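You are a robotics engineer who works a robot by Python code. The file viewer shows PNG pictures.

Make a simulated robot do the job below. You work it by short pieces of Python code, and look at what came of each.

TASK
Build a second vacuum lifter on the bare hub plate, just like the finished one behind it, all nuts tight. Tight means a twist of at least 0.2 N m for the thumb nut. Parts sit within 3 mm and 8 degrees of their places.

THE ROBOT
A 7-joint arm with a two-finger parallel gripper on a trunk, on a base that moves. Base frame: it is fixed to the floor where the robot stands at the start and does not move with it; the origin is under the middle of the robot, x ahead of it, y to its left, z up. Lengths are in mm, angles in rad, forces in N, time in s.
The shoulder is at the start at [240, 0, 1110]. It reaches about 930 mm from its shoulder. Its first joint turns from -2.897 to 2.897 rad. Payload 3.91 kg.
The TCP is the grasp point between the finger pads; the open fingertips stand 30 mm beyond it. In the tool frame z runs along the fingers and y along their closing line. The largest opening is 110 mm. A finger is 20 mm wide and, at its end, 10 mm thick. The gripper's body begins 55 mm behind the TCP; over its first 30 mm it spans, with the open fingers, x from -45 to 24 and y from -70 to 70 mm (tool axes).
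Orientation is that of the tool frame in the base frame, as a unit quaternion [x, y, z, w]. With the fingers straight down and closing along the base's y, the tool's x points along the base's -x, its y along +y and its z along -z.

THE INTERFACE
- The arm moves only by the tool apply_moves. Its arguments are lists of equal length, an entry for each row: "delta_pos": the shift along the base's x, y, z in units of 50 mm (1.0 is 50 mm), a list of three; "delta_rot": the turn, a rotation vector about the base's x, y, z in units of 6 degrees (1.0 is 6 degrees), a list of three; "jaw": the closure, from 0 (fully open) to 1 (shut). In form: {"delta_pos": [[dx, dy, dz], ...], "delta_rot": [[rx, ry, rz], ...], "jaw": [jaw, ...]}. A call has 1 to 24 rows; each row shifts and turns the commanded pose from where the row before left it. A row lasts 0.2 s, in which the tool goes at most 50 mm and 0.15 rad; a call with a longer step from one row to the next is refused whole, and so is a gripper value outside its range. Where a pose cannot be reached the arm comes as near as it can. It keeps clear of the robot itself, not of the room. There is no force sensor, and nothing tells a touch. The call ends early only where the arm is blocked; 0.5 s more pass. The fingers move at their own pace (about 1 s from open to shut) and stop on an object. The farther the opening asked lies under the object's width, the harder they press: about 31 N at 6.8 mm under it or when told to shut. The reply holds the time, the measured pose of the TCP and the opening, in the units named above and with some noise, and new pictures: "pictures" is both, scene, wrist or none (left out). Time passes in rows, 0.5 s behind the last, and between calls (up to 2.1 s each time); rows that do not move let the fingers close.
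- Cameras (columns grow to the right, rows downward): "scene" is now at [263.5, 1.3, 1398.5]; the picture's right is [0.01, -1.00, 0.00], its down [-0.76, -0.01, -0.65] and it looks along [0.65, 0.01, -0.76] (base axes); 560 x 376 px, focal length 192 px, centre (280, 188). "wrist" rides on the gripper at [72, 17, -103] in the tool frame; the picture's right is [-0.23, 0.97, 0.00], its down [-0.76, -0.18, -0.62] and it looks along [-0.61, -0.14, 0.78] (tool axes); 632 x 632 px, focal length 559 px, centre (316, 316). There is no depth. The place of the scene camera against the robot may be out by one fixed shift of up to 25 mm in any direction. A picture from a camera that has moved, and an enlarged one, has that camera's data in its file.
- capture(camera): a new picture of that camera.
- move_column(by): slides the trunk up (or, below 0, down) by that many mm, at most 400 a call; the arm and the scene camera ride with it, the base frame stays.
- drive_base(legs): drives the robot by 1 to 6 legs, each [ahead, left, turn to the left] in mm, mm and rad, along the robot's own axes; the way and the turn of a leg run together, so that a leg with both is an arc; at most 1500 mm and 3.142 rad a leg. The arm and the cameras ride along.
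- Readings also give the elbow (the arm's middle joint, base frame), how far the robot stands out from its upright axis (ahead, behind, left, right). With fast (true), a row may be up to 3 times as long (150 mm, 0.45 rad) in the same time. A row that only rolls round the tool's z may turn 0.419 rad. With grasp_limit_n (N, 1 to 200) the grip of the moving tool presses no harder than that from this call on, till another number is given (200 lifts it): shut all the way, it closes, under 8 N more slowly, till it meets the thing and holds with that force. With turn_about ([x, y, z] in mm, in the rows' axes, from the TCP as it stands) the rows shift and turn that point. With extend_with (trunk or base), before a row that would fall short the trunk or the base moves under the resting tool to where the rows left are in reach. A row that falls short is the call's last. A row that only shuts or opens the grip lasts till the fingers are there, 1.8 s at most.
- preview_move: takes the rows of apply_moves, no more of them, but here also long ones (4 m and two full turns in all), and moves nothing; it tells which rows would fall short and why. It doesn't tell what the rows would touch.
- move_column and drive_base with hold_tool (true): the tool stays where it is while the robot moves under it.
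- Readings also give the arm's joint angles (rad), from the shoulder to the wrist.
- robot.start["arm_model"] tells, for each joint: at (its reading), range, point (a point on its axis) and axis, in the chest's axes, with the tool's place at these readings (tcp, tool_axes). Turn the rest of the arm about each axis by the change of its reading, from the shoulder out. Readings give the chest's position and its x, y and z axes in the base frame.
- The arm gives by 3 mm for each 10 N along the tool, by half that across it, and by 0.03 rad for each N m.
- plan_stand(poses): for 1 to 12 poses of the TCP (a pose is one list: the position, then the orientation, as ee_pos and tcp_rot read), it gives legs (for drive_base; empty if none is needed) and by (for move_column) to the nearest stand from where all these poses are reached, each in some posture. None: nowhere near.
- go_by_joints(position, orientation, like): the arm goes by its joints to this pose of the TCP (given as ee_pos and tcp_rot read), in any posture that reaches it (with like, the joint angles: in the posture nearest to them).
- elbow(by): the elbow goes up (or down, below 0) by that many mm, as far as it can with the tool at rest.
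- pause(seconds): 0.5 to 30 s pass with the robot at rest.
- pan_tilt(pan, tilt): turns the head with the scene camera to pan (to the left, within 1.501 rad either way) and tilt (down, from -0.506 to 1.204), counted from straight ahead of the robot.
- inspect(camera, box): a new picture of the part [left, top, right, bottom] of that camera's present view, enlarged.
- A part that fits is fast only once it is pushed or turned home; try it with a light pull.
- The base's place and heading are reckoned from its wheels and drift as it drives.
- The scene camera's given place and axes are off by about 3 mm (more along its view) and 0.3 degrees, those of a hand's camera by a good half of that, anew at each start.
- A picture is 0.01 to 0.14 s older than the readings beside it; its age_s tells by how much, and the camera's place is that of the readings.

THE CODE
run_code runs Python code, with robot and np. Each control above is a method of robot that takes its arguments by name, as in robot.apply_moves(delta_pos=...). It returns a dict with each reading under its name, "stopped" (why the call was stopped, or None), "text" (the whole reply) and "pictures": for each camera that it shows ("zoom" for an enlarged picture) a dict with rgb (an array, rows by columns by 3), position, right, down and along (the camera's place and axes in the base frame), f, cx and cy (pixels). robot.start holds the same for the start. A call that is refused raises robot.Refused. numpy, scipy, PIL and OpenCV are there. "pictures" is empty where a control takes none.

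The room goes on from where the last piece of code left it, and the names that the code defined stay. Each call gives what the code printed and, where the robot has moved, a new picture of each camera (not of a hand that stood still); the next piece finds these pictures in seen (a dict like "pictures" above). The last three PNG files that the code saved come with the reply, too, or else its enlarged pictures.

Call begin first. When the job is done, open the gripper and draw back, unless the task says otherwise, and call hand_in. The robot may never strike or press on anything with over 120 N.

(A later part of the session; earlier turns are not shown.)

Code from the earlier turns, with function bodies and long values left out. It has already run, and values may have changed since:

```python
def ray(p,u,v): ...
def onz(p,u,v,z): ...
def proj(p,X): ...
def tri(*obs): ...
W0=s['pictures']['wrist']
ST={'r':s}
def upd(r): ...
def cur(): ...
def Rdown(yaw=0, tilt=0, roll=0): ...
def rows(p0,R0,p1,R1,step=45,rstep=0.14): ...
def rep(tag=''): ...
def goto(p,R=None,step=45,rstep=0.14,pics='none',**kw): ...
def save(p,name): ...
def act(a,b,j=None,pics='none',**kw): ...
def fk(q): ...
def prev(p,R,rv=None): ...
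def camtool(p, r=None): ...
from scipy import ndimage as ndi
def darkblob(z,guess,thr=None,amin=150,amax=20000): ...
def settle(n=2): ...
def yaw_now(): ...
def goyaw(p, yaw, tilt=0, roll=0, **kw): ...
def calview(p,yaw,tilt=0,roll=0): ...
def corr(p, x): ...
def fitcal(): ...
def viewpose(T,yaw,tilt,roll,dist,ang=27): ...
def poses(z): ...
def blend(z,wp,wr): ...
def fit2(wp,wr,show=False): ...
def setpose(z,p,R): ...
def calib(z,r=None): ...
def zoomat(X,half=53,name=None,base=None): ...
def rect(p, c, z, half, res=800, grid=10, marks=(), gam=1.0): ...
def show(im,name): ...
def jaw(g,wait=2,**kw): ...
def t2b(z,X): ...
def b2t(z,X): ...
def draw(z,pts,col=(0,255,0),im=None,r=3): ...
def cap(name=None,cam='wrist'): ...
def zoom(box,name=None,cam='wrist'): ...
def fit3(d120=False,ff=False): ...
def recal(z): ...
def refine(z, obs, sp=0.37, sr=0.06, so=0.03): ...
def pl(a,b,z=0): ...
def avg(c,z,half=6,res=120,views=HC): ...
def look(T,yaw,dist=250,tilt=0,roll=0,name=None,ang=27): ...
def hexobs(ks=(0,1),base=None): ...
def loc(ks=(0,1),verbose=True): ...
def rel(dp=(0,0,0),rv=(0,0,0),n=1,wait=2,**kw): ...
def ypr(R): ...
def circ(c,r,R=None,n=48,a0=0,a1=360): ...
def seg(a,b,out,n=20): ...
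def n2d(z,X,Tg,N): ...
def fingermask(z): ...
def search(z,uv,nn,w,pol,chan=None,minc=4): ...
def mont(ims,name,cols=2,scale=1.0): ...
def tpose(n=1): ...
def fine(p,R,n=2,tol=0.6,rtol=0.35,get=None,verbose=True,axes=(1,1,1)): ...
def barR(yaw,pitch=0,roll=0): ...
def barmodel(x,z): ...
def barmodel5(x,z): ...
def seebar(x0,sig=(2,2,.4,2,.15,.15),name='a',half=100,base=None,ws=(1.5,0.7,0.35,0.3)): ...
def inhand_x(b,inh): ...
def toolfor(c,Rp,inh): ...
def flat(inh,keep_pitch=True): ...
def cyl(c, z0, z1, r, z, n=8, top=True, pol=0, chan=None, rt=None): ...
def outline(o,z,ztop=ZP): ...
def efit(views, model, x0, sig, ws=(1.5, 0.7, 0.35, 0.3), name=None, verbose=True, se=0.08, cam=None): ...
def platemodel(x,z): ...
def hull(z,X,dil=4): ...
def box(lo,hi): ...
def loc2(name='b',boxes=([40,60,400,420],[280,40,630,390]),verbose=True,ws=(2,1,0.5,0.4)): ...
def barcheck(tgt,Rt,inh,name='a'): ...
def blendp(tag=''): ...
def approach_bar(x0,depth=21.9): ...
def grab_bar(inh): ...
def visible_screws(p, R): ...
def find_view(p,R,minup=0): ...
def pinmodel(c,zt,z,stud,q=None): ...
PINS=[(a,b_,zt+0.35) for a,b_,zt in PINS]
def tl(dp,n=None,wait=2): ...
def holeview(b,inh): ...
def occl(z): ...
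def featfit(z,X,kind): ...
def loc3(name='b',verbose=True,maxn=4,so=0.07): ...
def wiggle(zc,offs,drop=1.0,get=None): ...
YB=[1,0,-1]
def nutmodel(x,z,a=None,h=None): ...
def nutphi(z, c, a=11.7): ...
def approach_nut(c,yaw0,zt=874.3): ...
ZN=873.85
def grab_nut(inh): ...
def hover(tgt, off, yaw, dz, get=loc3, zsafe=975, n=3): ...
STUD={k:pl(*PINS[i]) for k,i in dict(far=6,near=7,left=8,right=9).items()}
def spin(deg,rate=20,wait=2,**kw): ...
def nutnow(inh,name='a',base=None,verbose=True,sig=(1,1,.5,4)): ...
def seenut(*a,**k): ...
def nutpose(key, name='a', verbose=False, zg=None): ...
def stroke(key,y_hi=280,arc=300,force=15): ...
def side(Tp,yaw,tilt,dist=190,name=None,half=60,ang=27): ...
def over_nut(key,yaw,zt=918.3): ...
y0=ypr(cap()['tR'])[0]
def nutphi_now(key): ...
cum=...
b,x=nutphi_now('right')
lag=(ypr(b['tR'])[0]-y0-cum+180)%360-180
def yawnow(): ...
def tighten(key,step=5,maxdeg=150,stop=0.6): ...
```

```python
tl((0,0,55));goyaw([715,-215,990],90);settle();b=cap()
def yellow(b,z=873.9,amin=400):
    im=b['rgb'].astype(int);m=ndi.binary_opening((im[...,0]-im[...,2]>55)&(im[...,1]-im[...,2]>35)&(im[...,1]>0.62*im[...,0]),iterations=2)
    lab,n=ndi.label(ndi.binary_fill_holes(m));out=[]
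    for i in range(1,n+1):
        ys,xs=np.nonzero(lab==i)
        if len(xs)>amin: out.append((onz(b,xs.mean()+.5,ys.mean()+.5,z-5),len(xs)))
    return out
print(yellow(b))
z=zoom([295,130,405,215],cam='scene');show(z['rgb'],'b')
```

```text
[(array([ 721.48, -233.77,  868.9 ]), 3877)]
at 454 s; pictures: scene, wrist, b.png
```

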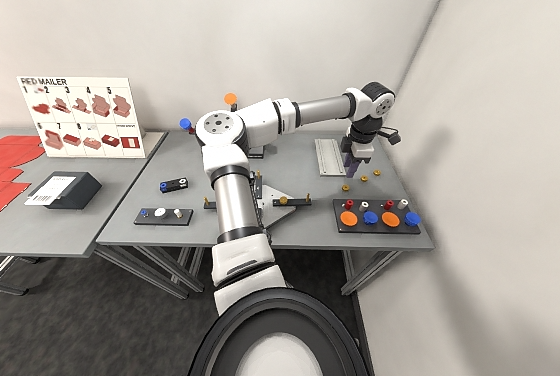

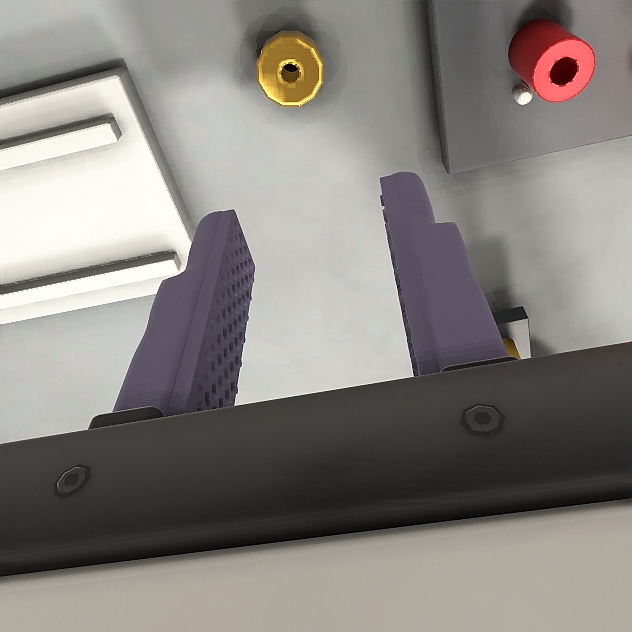

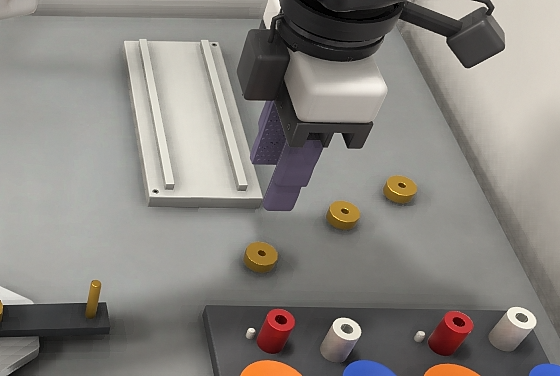

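```python
def chk(minf=0.7,minn=45):
    assert ST['npts']>=minn and ST['inl']>=minf*ST['npts'],'poor fit %d/%d'%(ST['inl'],ST['npts'])
def approach_nut(c,yaw0,zt=ZN):
    p,_=cur();goto([p[0],p[1],max(p[2],960)])
    goyaw([c[0],c[1],max(p[2],960)],yaw0);jaw(40,0);goto([c[0],c[1],945]);settle(3)
    ys=sorted(yellow(cap()),key=lambda y:np.linalg.norm(y[0][:2]-c[:2]));assert np.linalg.norm(ys[0][0][:2]-c[:2])<12,ys
    c=ys[0][0]
    x1,_=seenut([c[0],c[1],zt,0],findphi=True);chk()
    yaw=yaw0+(x1[3]-yaw0+15)%30-15
    goyaw([x1[0],x1[1],912],yaw,step=20);settle()
    x2,_=seenut(x1);chk()
    def get():
        b=cap();xx,ih=seenut(np.r_[x2[:2],zt,x2[3]],base=b);chk();ST['ih']=ih
        return setpose(b,np.r_[x2[:2],zt]-b['tR'].apply(ih[0]),b['tR'])
    fine([x2[0],x2[1],zt+21.4],Rdown(yaw),n=3,get=get)
    return ST['ih']
def grab_nut(inh):
    print('gap',jaw(0,3,grasp_limit_n=200));tl((0,0,8),2);tl((0,0,60))
    b=cap();x_,ih=seenut(np.r_[t2b(b,inh[0]),0],sig=(1,1,.3,4),base=b,findphi=True);chk(0.7,35)
    ST['held']=[circ(ih[0],13.5,None,12)[0].tolist()+circ(ih[0]+[0,0,12],13.5,None,12)[0].tolist()]
    return ih
inh=approach_nut([721.5,-234,ZN],90);inh=grab_nut(inh)
del ST['feat']['s9']
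key='far'
b=hover(STUD[key],inh[0]+[0,0,14],285,3);rep()
```

```text
nut [ 721.41 -235.13  874.65   16.57] inl 95/96 in tool [ 0.1   0.15 71.72] -13.3
nut [ 721.63 -235.35  874.54   16.52] inl 93/96 in tool [ 1.08 -0.84 35.95] 0.3
nut [ 721.65 -235.32  874.46   16.5 ] inl 93/96 in tool [ 1.04 -0.85 36.03] 0.2
nut [ 721.28 -235.77  873.86   16.56] inl 93/96 in tool [ 0.64 -0.56 21.28] 0.2
nut [ 721.41 -235.25  873.89   16.52] inl 93/96 in tool [-0.46 -0.19 21.  ] 0.2
fine: left [0.26 0.42 0.4 ] [-0.07 -0.09  0.29] after 2
gap 25.1
nut [ 720.96 -235.78  942.06   16.42] inl 71/71 in tool [-0.55  0.09 21.07] 0.1
loc3 [] [] [694.66  83.82 950.86] [-74.98   0.23  -0.1 ] corr [0. 0. 0.]
loc3 [] [] [696.11  83.92 935.66] [-75.03   0.26  -0.07] corr [0. 0. 0.]
loc3 [] [] [695.18  84.08 935.11] [-75.05   0.19  -0.08] corr [0. 0. 0.]
loc3 [] [] [695.03  84.01 935.89] [-75.02   0.21  -0.08] corr [0. 0. 0.]
fine: left [ 0.31 -0.36 -0.17] [-0.18 -0.13  0.02] after 3
point err [-0.39  0.47  3.17]
 t 474.6 p [695.   83.9 935.7] ypr [-75.05   0.18  -0.14] gap 25.1 q [-1.14  1.85  1.69  1.94  1.35  1.36 -2.59] elb [414.2, 300.4, 1207.2]
at 475 s; pictures: scene, wrist, a.png
```

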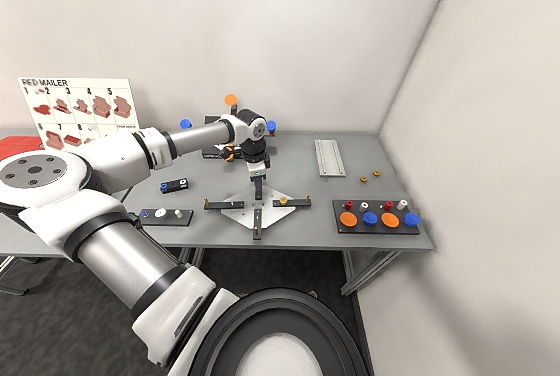

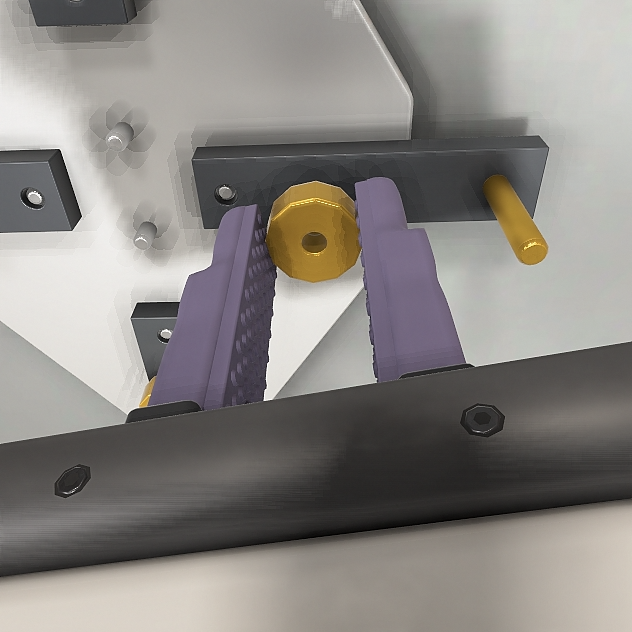

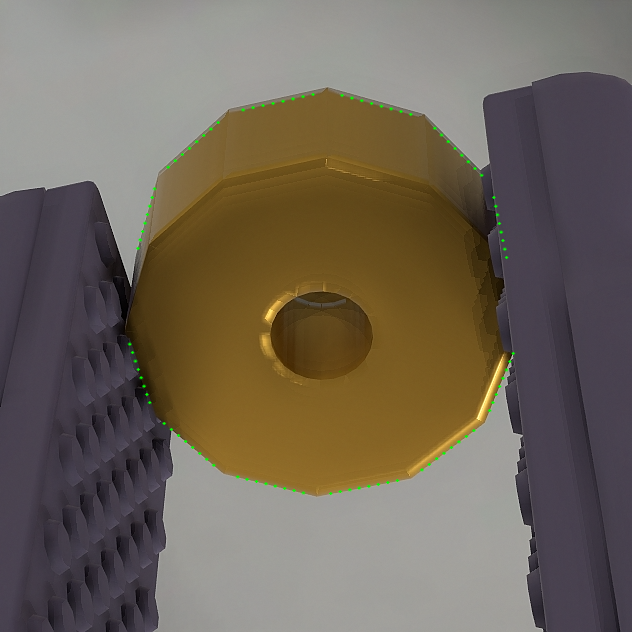

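```python
BR=dict(r=3.5,rf=2.0)
def featfit(z,X,kind):
    def model(x,z):
        c=np.array([x[0],x[1],X[2]])
        if kind=='stud': return cyl(c,X[2]-10,X[2]-2,2.97,z,10,top=False)+[(circ(c,2.0,None,32),0,None)]
        if kind=='dowel': return cyl(c,X[2]-8,X[2]-2,2.95,z,10,top=False)+[(circ(c,1.5,None,32),0,None)]
        if kind=='tip': return [(circ(c,1.5,None,32),0,None)]
        if kind=='stip': return [(circ(c,2.0,None,32),0,None)]
        if kind=='brass': return cyl(c,X[2]-14,X[2]-2.5,BR['r'],z,12,top=False,chan=YB,pol=-1)+[(circ(c,BR['rf'],None,32),0,None)]
    x=efit([z],model,X[:2],[1.5,1.5],ws=(1.2,0.6,0.3,0.2),verbose=False,se=0.1)
    return np.array([x[0],x[1],X[2]]),ST['inl']/max(1,ST['npts']),ST['npts']
for i in (4,5): ST['feat']['d%d'%i]=(pl(*PINS[i]),'dowel')
for i in (0,1,2,3): ST['feat']['t%d'%i]=(pl(*PINS[i]),'tip')
ST['feat']['s9']=(pl(*PINS[9]),'stip')
del ST['feat']['s6']
b=loc3();print(t2b(b,inh[0]+[0,0,14])-STUD[key])
```

```text
rej t0 0.7647058823529411 17
rej t1 0.7619047619047619 21
loc3 ['d4', 'd5'] [0.04, 0.05] [695.44  83.86 936.05] [-75.02   0.19  -0.08] corr [ 0.41 -0.15  0.16]
[0.02 0.31 3.33]
at 475 s; pictures: b.png
```

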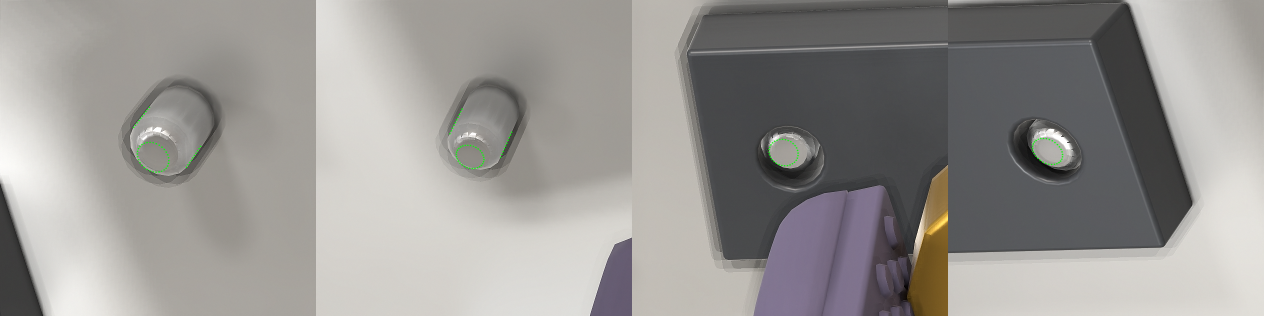

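```python
def drop_nut(key,inh):
    b=cap();z0=b['tp'][2];zstop=902.6+inh[0][2];n=int(round(z0-zstop));done=0
    for d in (5,4,n-9,2):
        tl((0,0,-d),max(1,d//2));done+=d;b=cap();print(done,b['tp'],'expected z %.1f'%(z0-done),ypr(b['tR']))
        if done<=9 and b['tp'][2]>z0-done+1.5: print('held up');return False
    return abs(b['tp'][2]-zstop)<1.3
NZF=898.45
def stroke(key,y_hi=280,arc=300,force=15):
    jaw(37,1)
    spin(y_hi-ST['yaw'],22)
    b,x,ih=nutpose(key);chk(0.6,40)
    v=x[:3]-b['position'];hd=v[:2]/np.linalg.norm(v[:2]);zl=x[2]+((STUD[key][:2]-x[:2])@hd)*v[2]/np.linalg.norm(v[:2])
    ST['nz']=0.5*(zl+x[2]);ST['phi']=x[3]
    e=np.r_[STUD[key][:2],ST['nz']+20.5]-t2b(b,[0,0,22])-[0,0,22]
    mv=np.where(abs(e)>0.6,np.round(e),0)
    if mv.any(): tl(mv,1,1)
    print('nut top %.2f (scale %.2f, sight %.2f) left %.2f phi %.1f'%(ST['nz'],x[2],zl,ST['nz']-NZF,x[3]),'tool err',e,'n',b['nobs'],end=' ')
    g=jaw(0,3,grasp_limit_n=force)
    spin(-arc/2,22,0);tl((0,0,-1),1,0);spin(-arc/2,22);ST['nz']=max(NZF,ST['nz']-arc/360)
    print('gap',g,ST['r']['finger_gap'])
def run_nut(key,y_hi,n=4):
    spin(-150,15);spin(-150,15);b=cap();print('after first turn',b['tp'],b['gap'])
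    ST['held']=[];ST['nz']=901.8;tl((0,0,1),1)
    for i in range(n): stroke(key,y_hi)
ok=drop_nut(key,inh);print(ok)
if ok: run_nut(key,285)
```

```text
5 [695.43  83.99 932.64] expected z 930.9 [-75.02   0.23  -0.  ]
held up
False
at 476 s; pictures: scene, wrist
```

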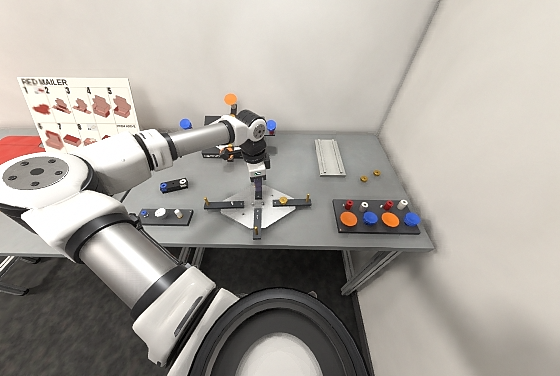

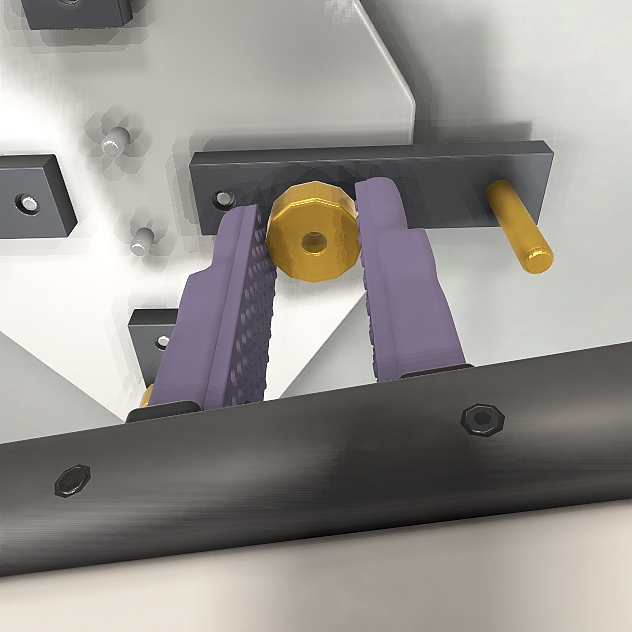

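```python
b=loc3();print(t2b(b,inh[0]+[0,0,14])-STUD[key]);zc=b['tp'][2]
off=wiggle(zc,[(0,-1),(0,-2),(1,-2),(-1,-2),(-2,0),(2,0),(0,2),(0,0)],get=lambda:loc3(verbose=False,name=None),drop=0.9);print(off)
```

```text
rej t1 0.7619047619047619 21
loc3 ['d4', 'd5'] [0.03, 0.03] [695.55  83.97 932.5 ] [-75.03   0.23   0.  ] corr [ 0.12 -0.02 -0.14]
[ 0.17  0.45 -0.22]
rej t0 0.7647058823529411 17
rej t1 0.7142857142857143 21
(0, -1) [695.17  82.21 932.56] [-74.99   0.27  -0.09]
rej t0 0.75 16
rej t1 0.7142857142857143 21
(0, -2) [695.19  81.74 932.64] [-74.89   0.3   -0.04]
rej t0 0.8 15
rej t1 0.7619047619047619 21
(1, -2) [696.45  82.37 932.34] [-75.03   0.3   -0.11]
rej t0 0.7058823529411765 17
rej t1 0.7272727272727273 22
(-1, -2) [694.37  82.41 932.14] [-74.98   0.2    0.01]
rej t1 0.7272727272727273 22
(-2, 0) [693.25  84.44 932.14] [-75.     0.22  -0.03]
rej t0 0.8125 16
rej t1 0.7619047619047619 21
(2, 0) [697.13  84.1  932.36] [-75.09   0.2   -0.11]
rej t1 0.75 24
(0, 2) [695.78  86.07 932.57] [-75.     0.24  -0.03]
rej t1 0.7619047619047619 21
(0, 0) [695.75  84.58 932.17] [-75.05   0.2   -0.08]
None
at 481 s; pictures: scene, wrist, b.png
```

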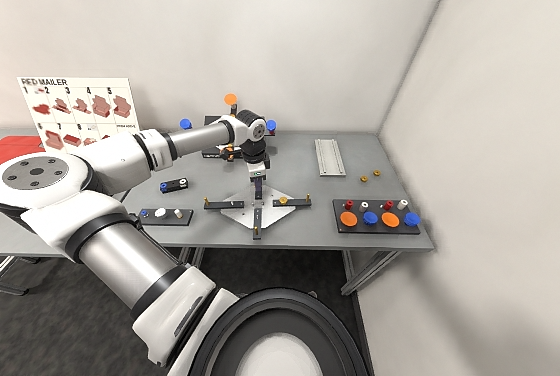

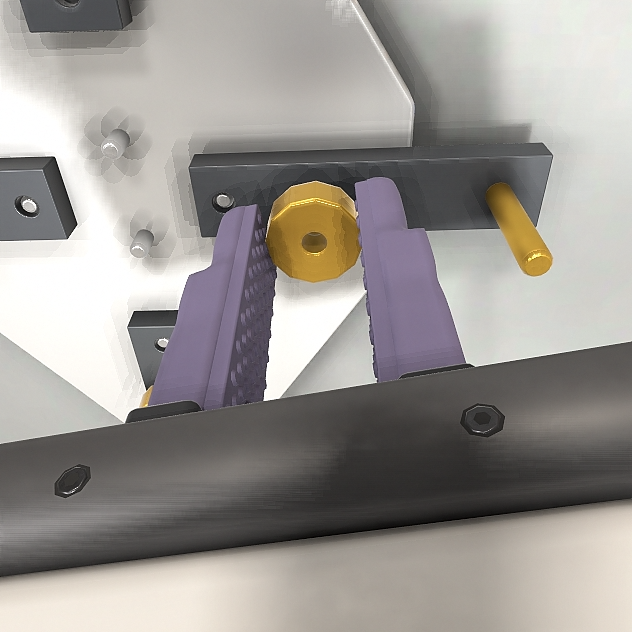

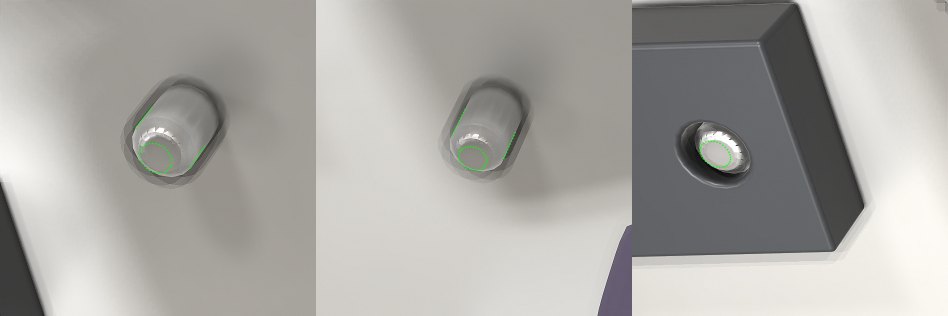

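```python
for k in ('t0','t1','t2','t3'): ST['feat'].pop(k,None)
def sweep(pts,hold=1):
    a=[];co=np.zeros(2)
    for q in pts:
        d=np.array(q,float)-co;co=np.array(q,float);a+=[[d[0]/50,d[1]/50,0]]+[[0,0,0]]*hold
    a+=[[0,0,0]]
    return act(a,[[0,0,0]]*len(a))
STAR=[(1,0),(-1,0),(0,0),(0,1),(0,-1),(0,0),(1,1),(-1,-1),(-1,1),(1,-1),(0,0)]
def err(off,tgt,get=None):
    b=(get or (lambda:loc3(verbose=False,name=None)))();e=t2b(b,off)-tgt;print('err',e,'tool',b['tp'],ypr(b['tR']),'n',b.get('nobs'));return e
off=inh[0]+[0,0,14]
tl((0,-1,0));e=err(off,STUD[key])
tl((0,0,-2),2);e=err(off,STUD[key])
if e[2]>-1.2:
    sweep(STAR);e=err(off,STUD[key])
```

```text
err [ 0.35 -0.01 -0.69] tool [695.77  83.53 932.03] [-75.06   0.22  -0.07] n 2
err [ 0.33 -0.05 -3.25] tool [695.73  83.49 929.48] [-75.03   0.2   -0.04] n 2
at 483 s; pictures: scene, wrist, 1135_zoom.png, 1138_zoom.png, 1139_zoom.png
```

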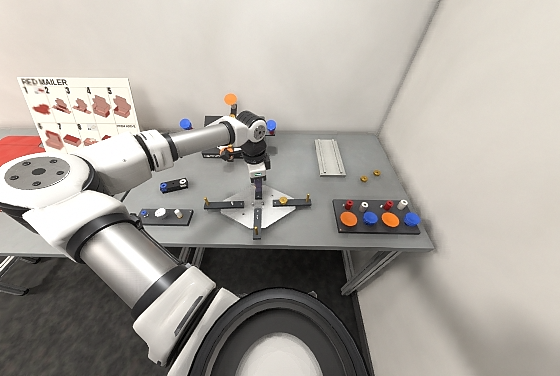

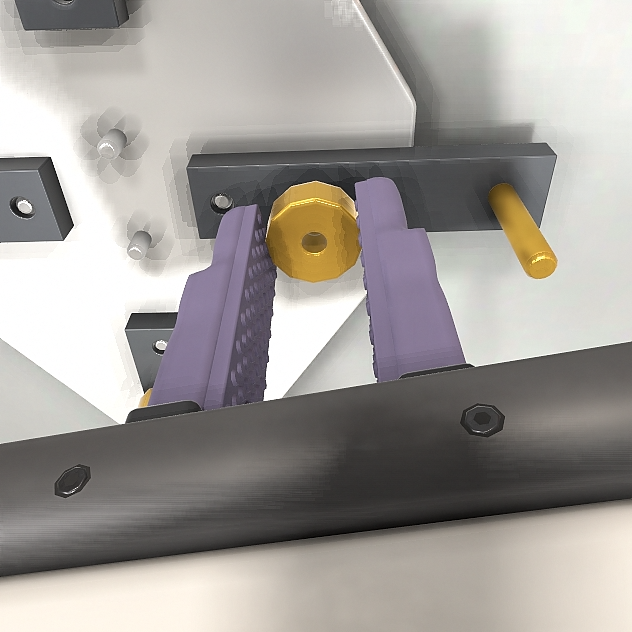

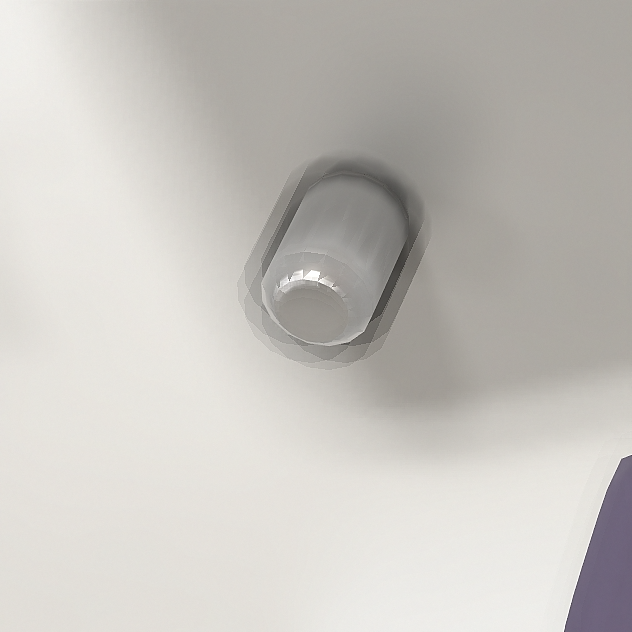

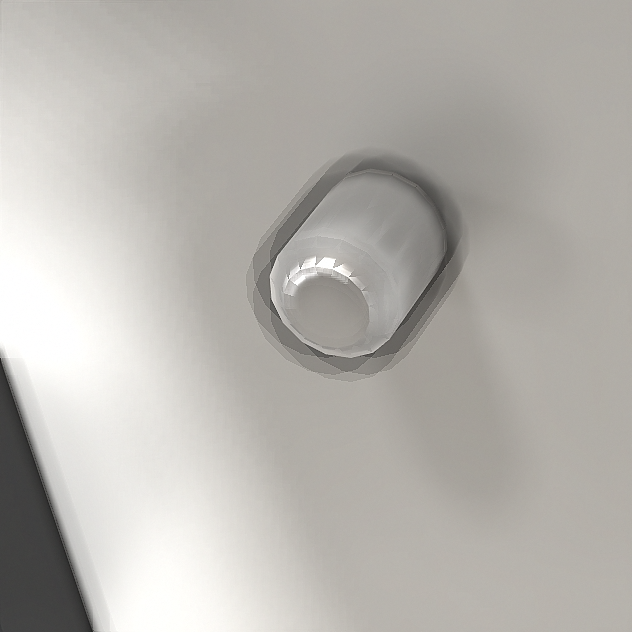

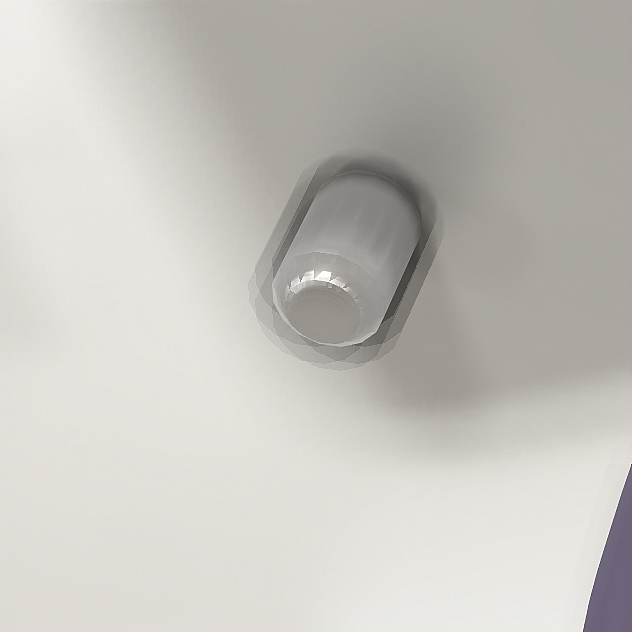

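```python
def to_thread(key,inh):
    zstop=902.6+inh[0][2];b=loc3(verbose=False,name=None);n=int(round(b['tp'][2]-zstop))
    tl((0,0,-n),max(1,n//2));b=loc3(verbose=False,name=None);print(b['tp'],zstop)
    tl((0,0,-2),2);b=loc3(verbose=False,name=None);print(b['tp'],zstop)
    return abs(b['tp'][2]-zstop)<1.2
ok=to_thread(key,inh);print(ok)
if ok: run_nut(key,285)
```

```text
[695.14  82.75 923.74] 923.6694512589362
[695.65  83.42 923.26] 923.6694512589362
True
after first turn [694.85  82.34 922.13] 25.1
nut top 900.78 (scale 900.03, sight 901.53) left 2.33 phi 15.8 tool err [ 1.08  1.52 -0.33] n 2 gap 24.0 23.7
nut top 900.26 (scale 900.27, sight 900.25) left 1.81 phi -7.2 tool err [-0.71 -1.87 -0.96] n 2 gap 25.2 25.2
nut top 899.46 (scale 899.46, sight 899.47) left 1.01 phi -7.7 tool err [-0.19  0.28  0.6 ] n 2 gap 24.8 24.9
nut top 898.88 (scale 898.93, sight 898.82) left 0.43 phi -6.7 tool err [ 0.04 -0.11 -0.51] n 2 gap 23.3 23.7
at 533 s; pictures: scene, wrist, a.png
```

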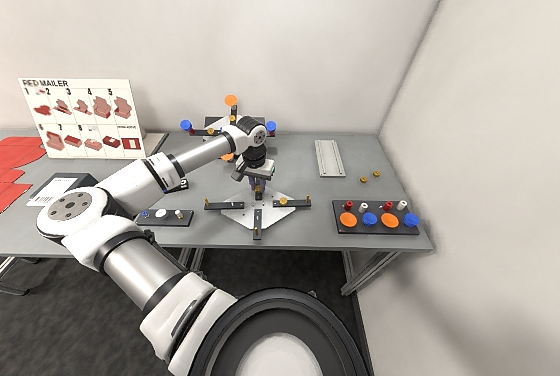

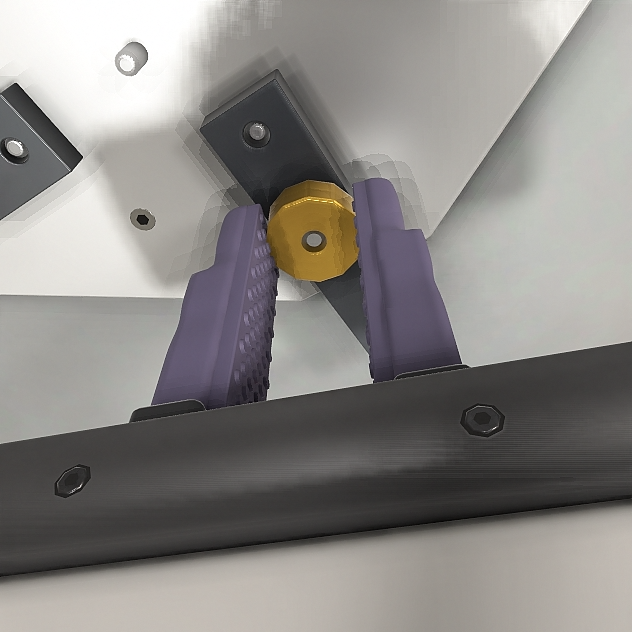

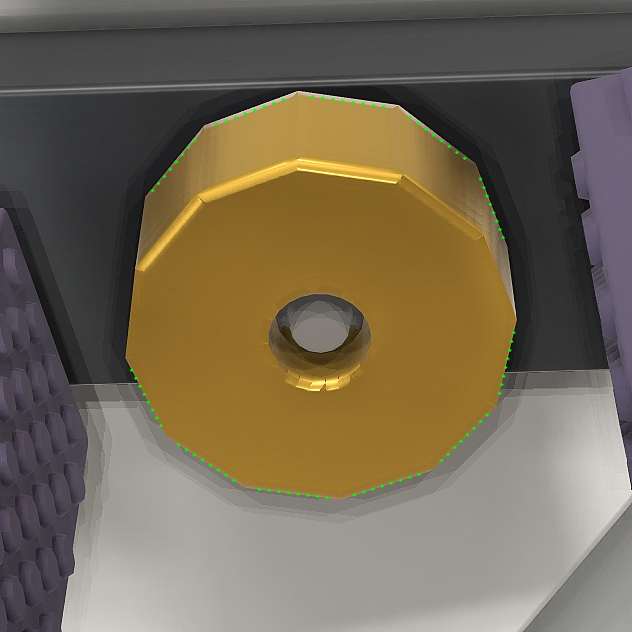

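```python
def final(key,y_hi,maxdeg=290):
    jaw(37,1);spin(y_hi-ST['yaw'],22);ST['nz']=NZF
    b=over_nut(key,y_hi);ST['phi']=ST['nx'][3];print('nut',ST['nx'])
    tighten(key,maxdeg=maxdeg,stop=0.7)
final(key,285)
```

```text
fine: left [-0.36 -0.36  0.09] [-0.27  0.04  0.08] after 1
nut [695.35  82.67 898.75  -5.73]
gap 25.0 phi -5.999228908495518
stall on flats
(-5 0.59 4.4 25.0) (-10 0.49 5.1 25.0) (-15 0.40 5.1 25.0) (-20 0.44 3.2 24.8) (-25 0.29 0.4 24.9) (-30 0.52 0.2 24.8) (-35 0.06 0.0 24.3) (-40 -0.04 0.0 23.9) (-45 0.30 -0.0 23.0) (-50 0.42 2.5 23.4) (-55 0.35 5.0 23.4) (-60 0.29 4.7 23.4) (-65 0.29 4.6 23.4) (-70 0.35 4.7 23.1) (-75 0.38 4.9 23.1) (-80 0.47 4.8 23.1) (-85 0.58 4.6 23.1) (-90 0.75 4.6 23.1) (-95 0.65 4.9 23.1) (-100 0.91 4.7 23.1) (-105 0.91 4.6 23.1) (-110 0.81 4.8 23.2) (-115 0.76 4.9 23.2) (-120 0.86 4.7 23.2) (-125 0.80 4.6 23.2) (-130 0.72 1.2 24.1)
turned 93.6; release 0.68 deg -> 0.40 Nm; nut [695.71  82.47 898.62 -99.61]
at 561 s; pictures: scene, wrist, a.png
```

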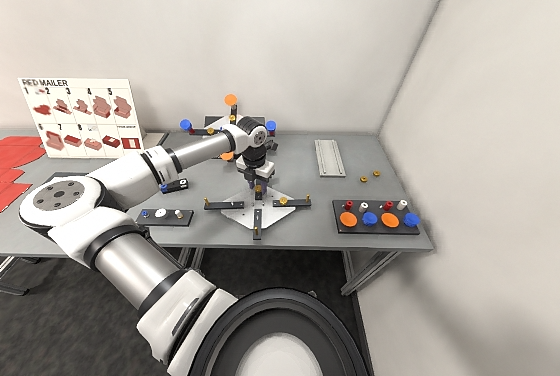

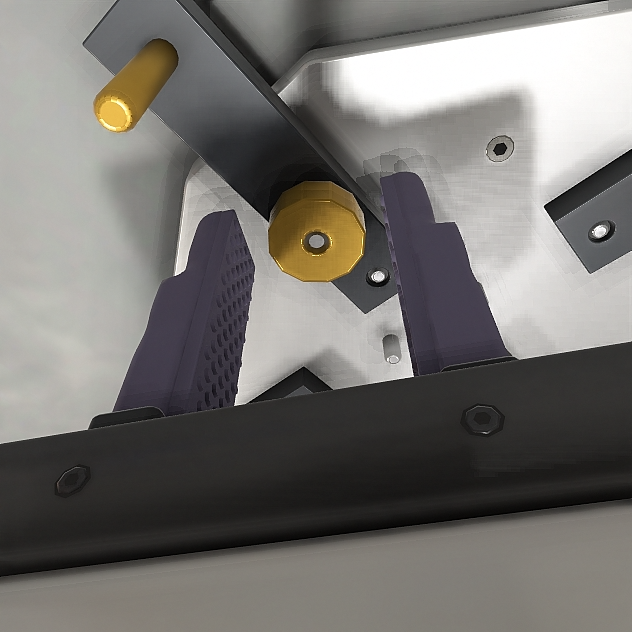

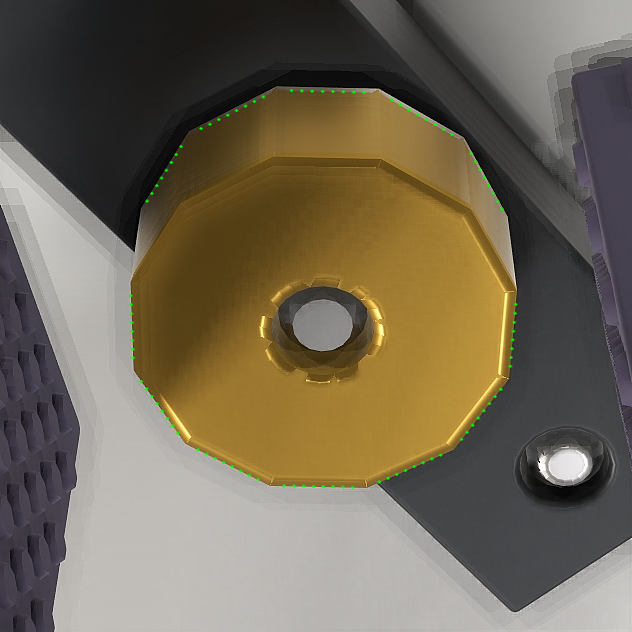

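```python
ST['feat']['s6']=(pl(*PINS[6]),'stip')
tl((0,0,55));goyaw([720,-200,1000],30);goyaw([735,-320,1000],0);settle();b=cap('wall');print(yellow(b));rep()
```

```text
[(array([ 771.75, -316.17,  868.9 ]), 2728), (array([ 805.66, -367.  ,  868.9 ]), 479)]
 t 567.9 p [ 734.1 -319.9 1000.1] ypr [ 0.23 -0.11 -0.46] gap 37.9 q [-0.14  1.71  1.49  1.41  1.44  1.66  1.86] elb [597.4, 15.8, 1164.3]
at 568 s; pictures: scene, wrist
```

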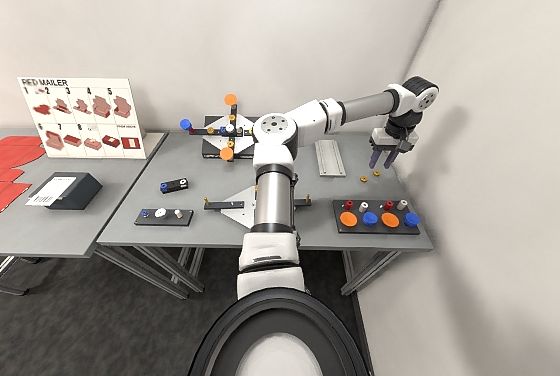

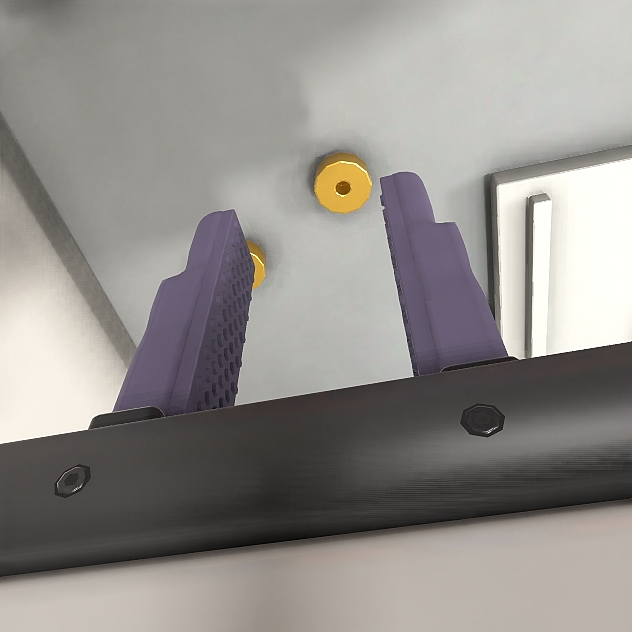

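```python
print('edge',onz(b,0,112,860),onz(b,135,345,860),'wall foot',onz(b,0,150,860),onz(W0,128,133,860),onz(W0,247,400,860))
inh=approach_nut([771.7,-316.2,ZN],0);inh=grab_nut(inh)
key='left';ST['feat'].pop('s8',None)
q_,_=cur();goto([q_[0],q_[1],985]);goyaw([680,-100,985],60)
b=hover(STUD[key],inh[0]+[0,0,14],295,3);rep()
```

```text
edge [ 709.23 -456.72  860.  ] [ 850.13 -457.42  860.  ] wall foot [ 724.71 -466.69  860.  ] [ 499.84 -455.63  860.  ] [ 796.42 -456.57  860.  ]
nut [ 770.69 -316.06  874.25    8.64] inl 85/88 in tool [ 0.37 -0.19 69.62] 9.0
nut [ 771.61 -316.14  874.67    8.7 ] inl 89/96 in tool [ 0.07 -0.46 38.25] 0.0
nut [ 771.62 -316.14  874.63    8.71] inl 89/96 in tool [ 0.05 -0.46 38.29] 0.0
nut [ 771.29 -316.7   874.33    8.63] inl 88/95 in tool [-0.04 -0.2  21.74] -0.0
fine: left [ 0.08 -0.18 -0.34] [-0.04  0.01 -0.01] after 1
gap 23.1
nut [ 771.38 -316.73  941.82   30.31] inl 59/59 in tool [ 0.33  0.07 21.61] -8.3
loc3 ['d4'] [0.04] [632.64 163.72 951.88] [-65.     0.15   0.16] corr [ 0.98 -0.06  0.16]
loc3 ['d4'] [0.01] [631.73 162.71 935.79] [-65.07   0.2    0.2 ] corr [ 0.21 -0.12  0.14]
loc3 ['d4'] [0.02] [631.77 163.92 935.29] [-65.03   0.21   0.2 ] corr [0.44 0.   0.06]
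loc3 ['d4'] [0.02] [631.83 163.97 936.13] [-65.06   0.18   0.2 ] corr [ 0.22  0.31 -0.25]
fine: left [ 0.15 -0.31  0.13] [-0.25  0.1   0.06] after 3
point err [-0.09  0.46  2.87]
 t 590.6 p [631.7 162.7 936.4] ypr [-65.09   0.22   0.13] gap 23.1 q [-1.43  1.85  1.65  2.08  1.36  1.37 -2.62] elb [322.5, 340.5, 1207.0]
at 591 s; pictures: scene, wrist, a.png, b.png
```

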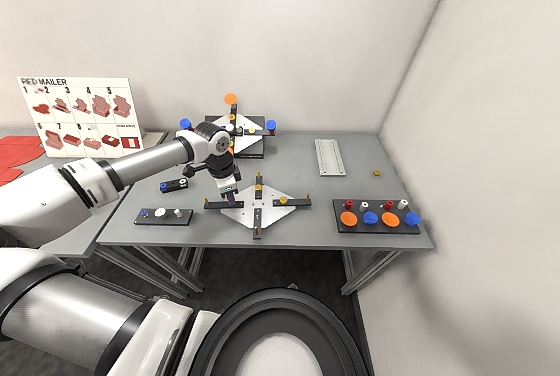

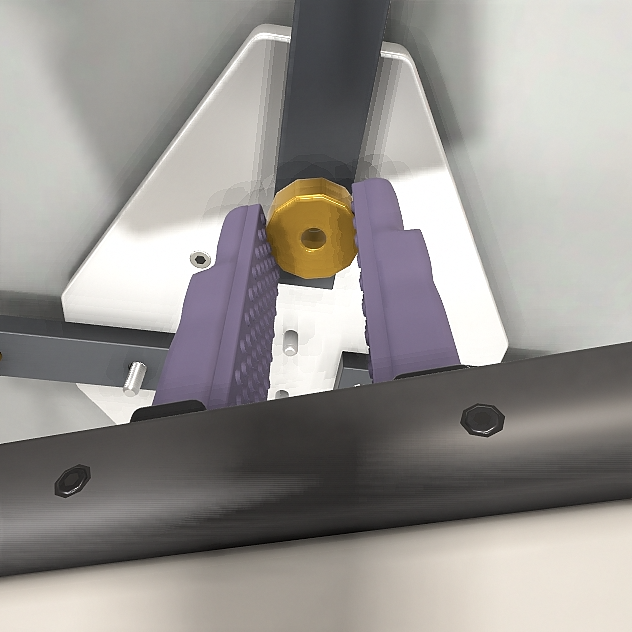

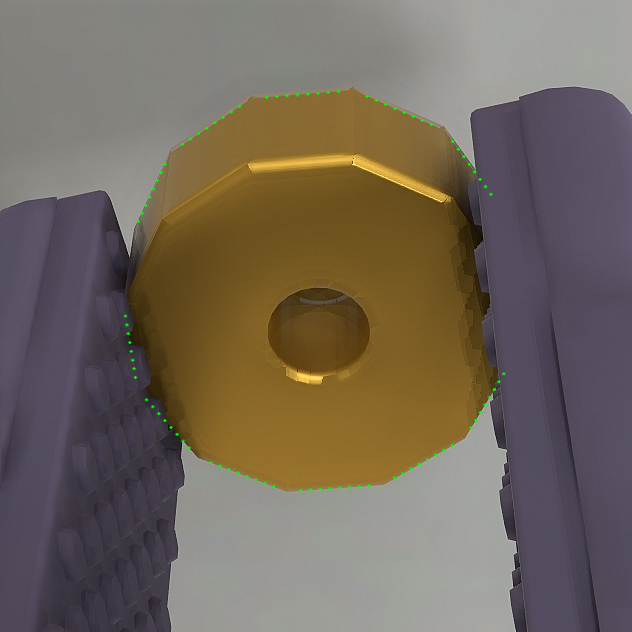

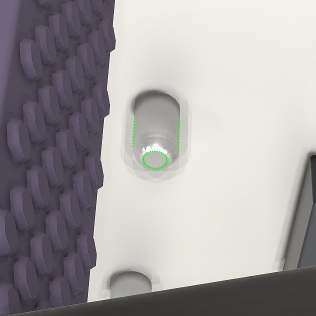

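```python
def enter(off,tgt,get=None,depth=3,need=1.6):
    e=err(off,tgt,get);n=int(round(e[2]+depth));tl((0,0,-n),max(1,n//2));e=err(off,tgt,get)
    if e[2]>-need:
        print('sweep');sweep(STAR);e=err(off,tgt,get)
    return e[2]<-need
ok=enter(inh[0]+[0,0,14],STUD[key]);print(ok)
if ok: ok=to_thread(key,inh);print(ok)
if ok: run_nut(key,295)
```

```text
err [-0.09  0.46  2.88] tool [631.83 163.97 936.14] [-65.06   0.18   0.2 ] n 1
err [-0.07  0.08 -3.04] tool [631.86 163.65 930.22] [-65.05   0.08   0.15] n 1
True
[632.07 163.7  924.68] 924.2099317898749
[632.35 163.07 923.39] 924.2099317898749
True
after first turn [632.51 164.2  922.86] 23.1
nut top 901.43 (scale 901.21, sight 901.66) left 2.98 phi 16.8 tool err [ 0.04  0.22 -2.03] n 1 gap 25.3 25.3
nut top 900.38 (scale 900.79, sight 899.96) left 1.93 phi -14.2 tool err [ 0.2  -0.99 -0.28] n 0 gap 25.1 25.0
nut top 899.88 (scale 899.64, sight 900.12) left 1.43 phi -10.8 tool err [-0.05  1.57  0.92] n 0 gap 23.6 23.6
nut top 898.67 (scale 898.95, sight 898.39) left 0.22 phi 17.8 tool err [ 0.7  -1.47 -0.92] n 0 gap 25.2 23.7
at 643 s; pictures: scene, wrist, a.png
```

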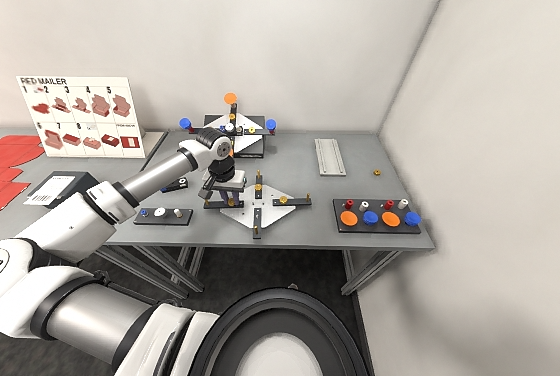

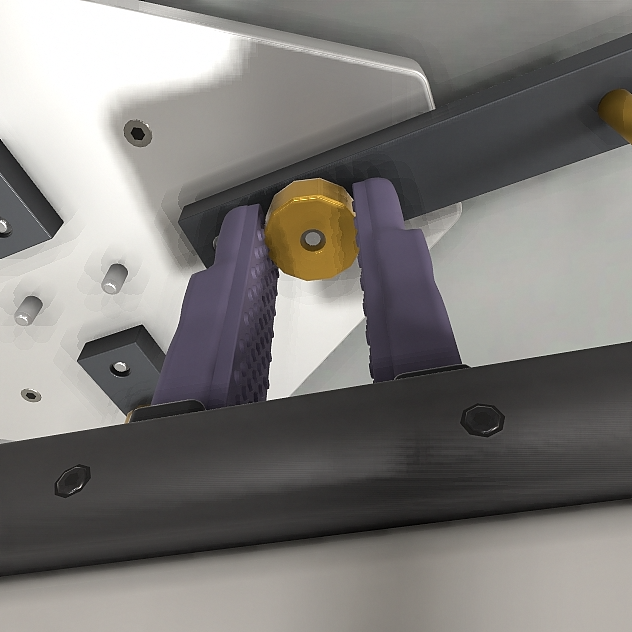

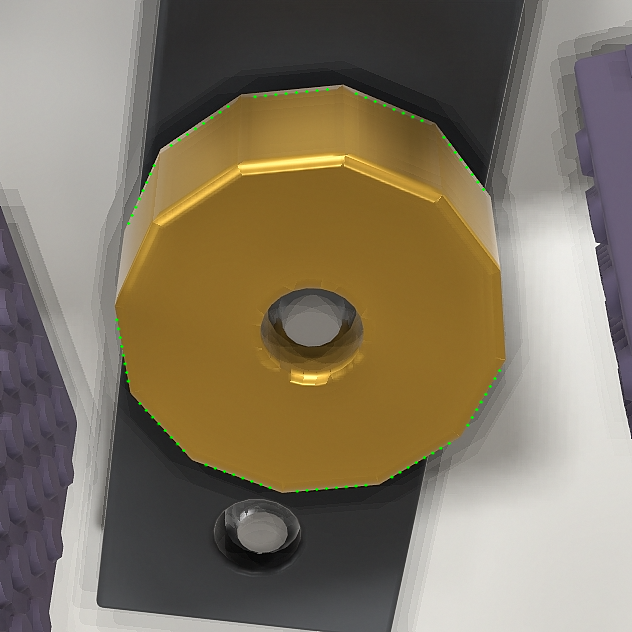

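```python
final(key,295)
```

```text
fine: left [-0.64  0.5  -0.52] [-0.15  0.19  0.21] after 3
nut [631.93 164.8  898.75 -11.23]
gap 24.5 phi -11.14305404859394
stall on flats
(-5 0.62 4.3 24.5) (-10 0.59 5.0 24.5) (-15 0.45 4.9 24.8) (-20 0.39 5.3 24.8) (-25 0.37 1.9 24.9) (-30 0.66 0.5 24.9) (-35 0.31 0.5 24.9) (-40 0.23 -0.1 24.2) (-45 0.08 -0.2 23.7) (-50 0.67 0.1 23.6) (-55 0.60 3.9 23.1) (-60 0.70 4.8 23.1) (-65 0.61 5.0 23.1) (-70 0.60 4.8 23.1) (-75 0.76 4.7 23.1) (-80 0.51 5.2 23.1) (-85 0.59 4.9 23.1) (-90 0.77 4.7 23.1) (-95 0.89 4.8 23.1) (-100 0.56 5.1 23.1) (-105 0.51 4.7 23.3) (-110 0.83 4.6 23.3) (-115 0.54 5.0 23.3) (-120 0.76 4.6 23.3) (-125 0.79 4.7 23.3) (-130 0.79 4.9 23.3) (-135 0.71 4.7 23.4) (-140 0.90 4.7 23.4) (-145 0.84 4.7 23.4) (-150 0.88 1.8 23.7)
turned 114.7; release 0.60 deg -> 0.35 Nm; nut [ 632.35  163.14  897.85 -125.84]
at 675 s; pictures: scene, wrist, a.png
```

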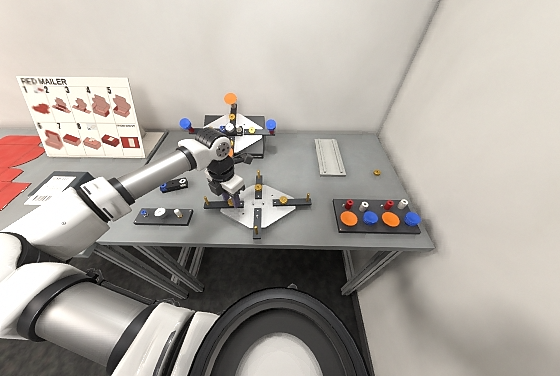

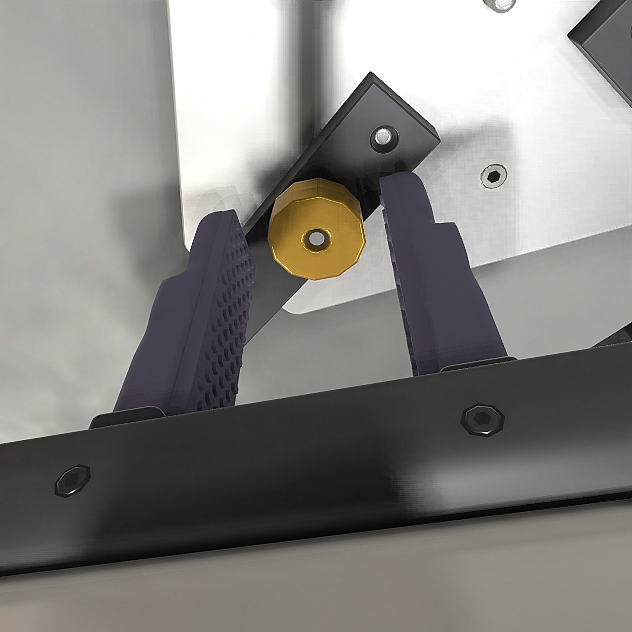

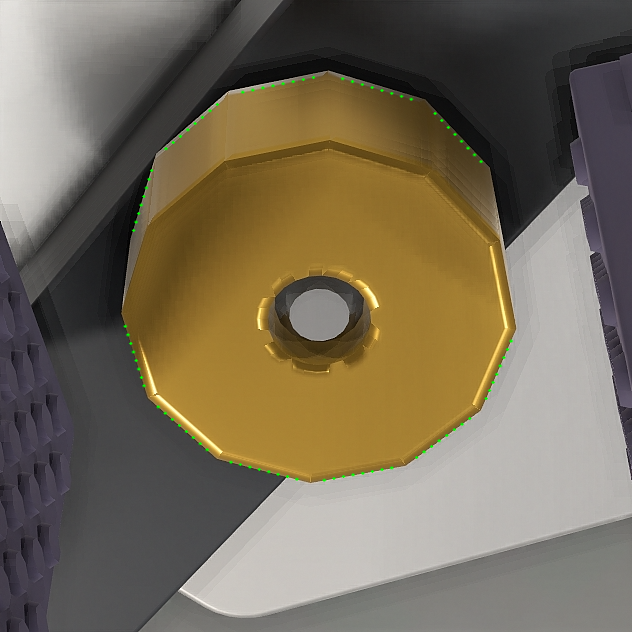

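```python
ST['feat']['s8']=(pl(*PINS[8]),'stip')
tl((0,0,60));goyaw([690,-100,990],255);goyaw([790,-335,990],255);settle();b=cap();ys=yellow(b);print(ys);rep()
```

```text
[(array([ 802.78, -371.56,  868.9 ]), 1719)]
 t 681.5 p [ 789.2 -334.3  990.3] ypr [-104.95    0.09    0.07] gap 37.7 q [-0.    1.81  1.72  1.11  1.29  1.55 -2.39] elb [589.5, -33.6, 1191.6]
at 682 s; pictures: scene, wrist
```

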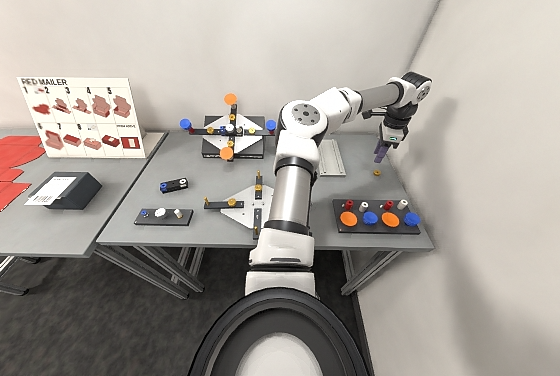

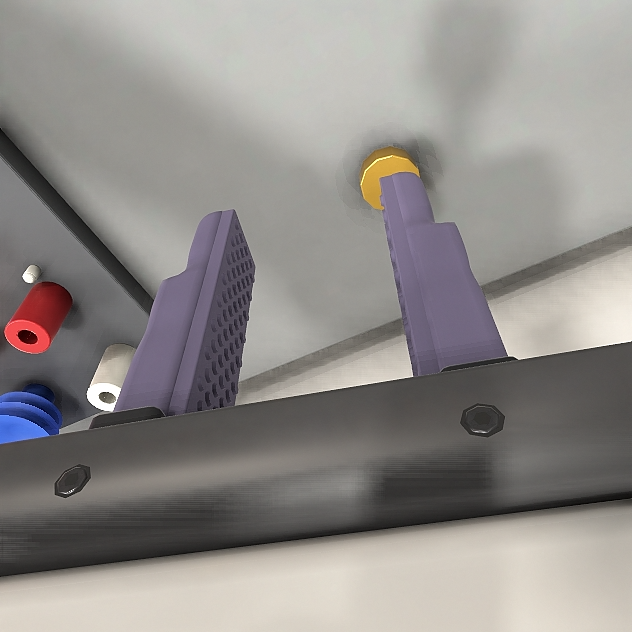

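```python
inh=approach_nut([804,-376,ZN],262);inh=grab_nut(inh)
key='near';ST['feat'].pop('s7',None)
q_,_=cur();goto([q_[0],q_[1],985]);goyaw([680,-100,985],262)
b=hover(STUD[key],inh[0]+[0,0,14],280,3);rep()
```

```text
nut [ 804.84 -375.51  873.72  -12.09] inl 87/88 in tool [-0.7   2.01 70.96] -3.9
nut [ 804.28 -375.99  873.37  -12.13] inl 91/94 in tool [ 0.54 -0.36 37.6 ] 0.2
nut [ 804.29 -375.98  873.39  -12.14] inl 91/94 in tool [ 0.55 -0.35 37.58] 0.1
nut [ 804.83 -375.92  874.23  -12.14] inl 93/96 in tool [-1.   -0.91 21.64] 0.1
nut [ 804.73 -375.94  873.71  -12.14] inl 92/94 in tool [ 0.38 -0.05 21.63] 0.1
fine: left [ 0.04  0.35 -0.23] [0.08 0.01 0.16] after 2
gap 25.0
nut [ 804.13 -375.72  942.03   17.97] inl 65/70 in tool [ 0.41  0.07 21.65] 0.2
loc3 ['screw', 'd4', 'd5'] [0.1, 0.07, 0.04] [579.6   74.6  951.39] [-79.64   0.31  -0.04] corr [ 0.1  -0.38 -0.28]
loc3 ['screw', 'd4', 'd5'] [0.07, 0.06, 0.03] [579.55  74.57 937.2 ] [-80.12   0.31  -0.11] corr [ 0.57 -0.6   0.22]
loc3 ['screw', 'd4', 'd5'] [0.02, 0.34, 0.36] [578.71  75.17 936.99] [-80.04   0.21  -0.07] corr [ 0.12 -0.05  1.27]
loc3 ['screw', 'd4', 'd5'] [0.08, 0.04, 0.06] [581.12  74.18 934.52] [-80.13   0.27  -0.09] corr [-0.06 -0.2  -0.03]
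fine: left [-1.27  0.65  1.78] [-0.25 -0.13  0.13] after 3
point err [ 1.19 -0.49  1.22]
 t 699.8 p [581.1  73.5 933.6] ypr [-80.02   0.26  -0.22] gap 25.0 q [-1.38  1.86  1.61  2.32  1.38  1.35 -2.66] elb [341.0, 331.4, 1214.4]
at 700 s; pictures: scene, wrist, a.png, b.png
```

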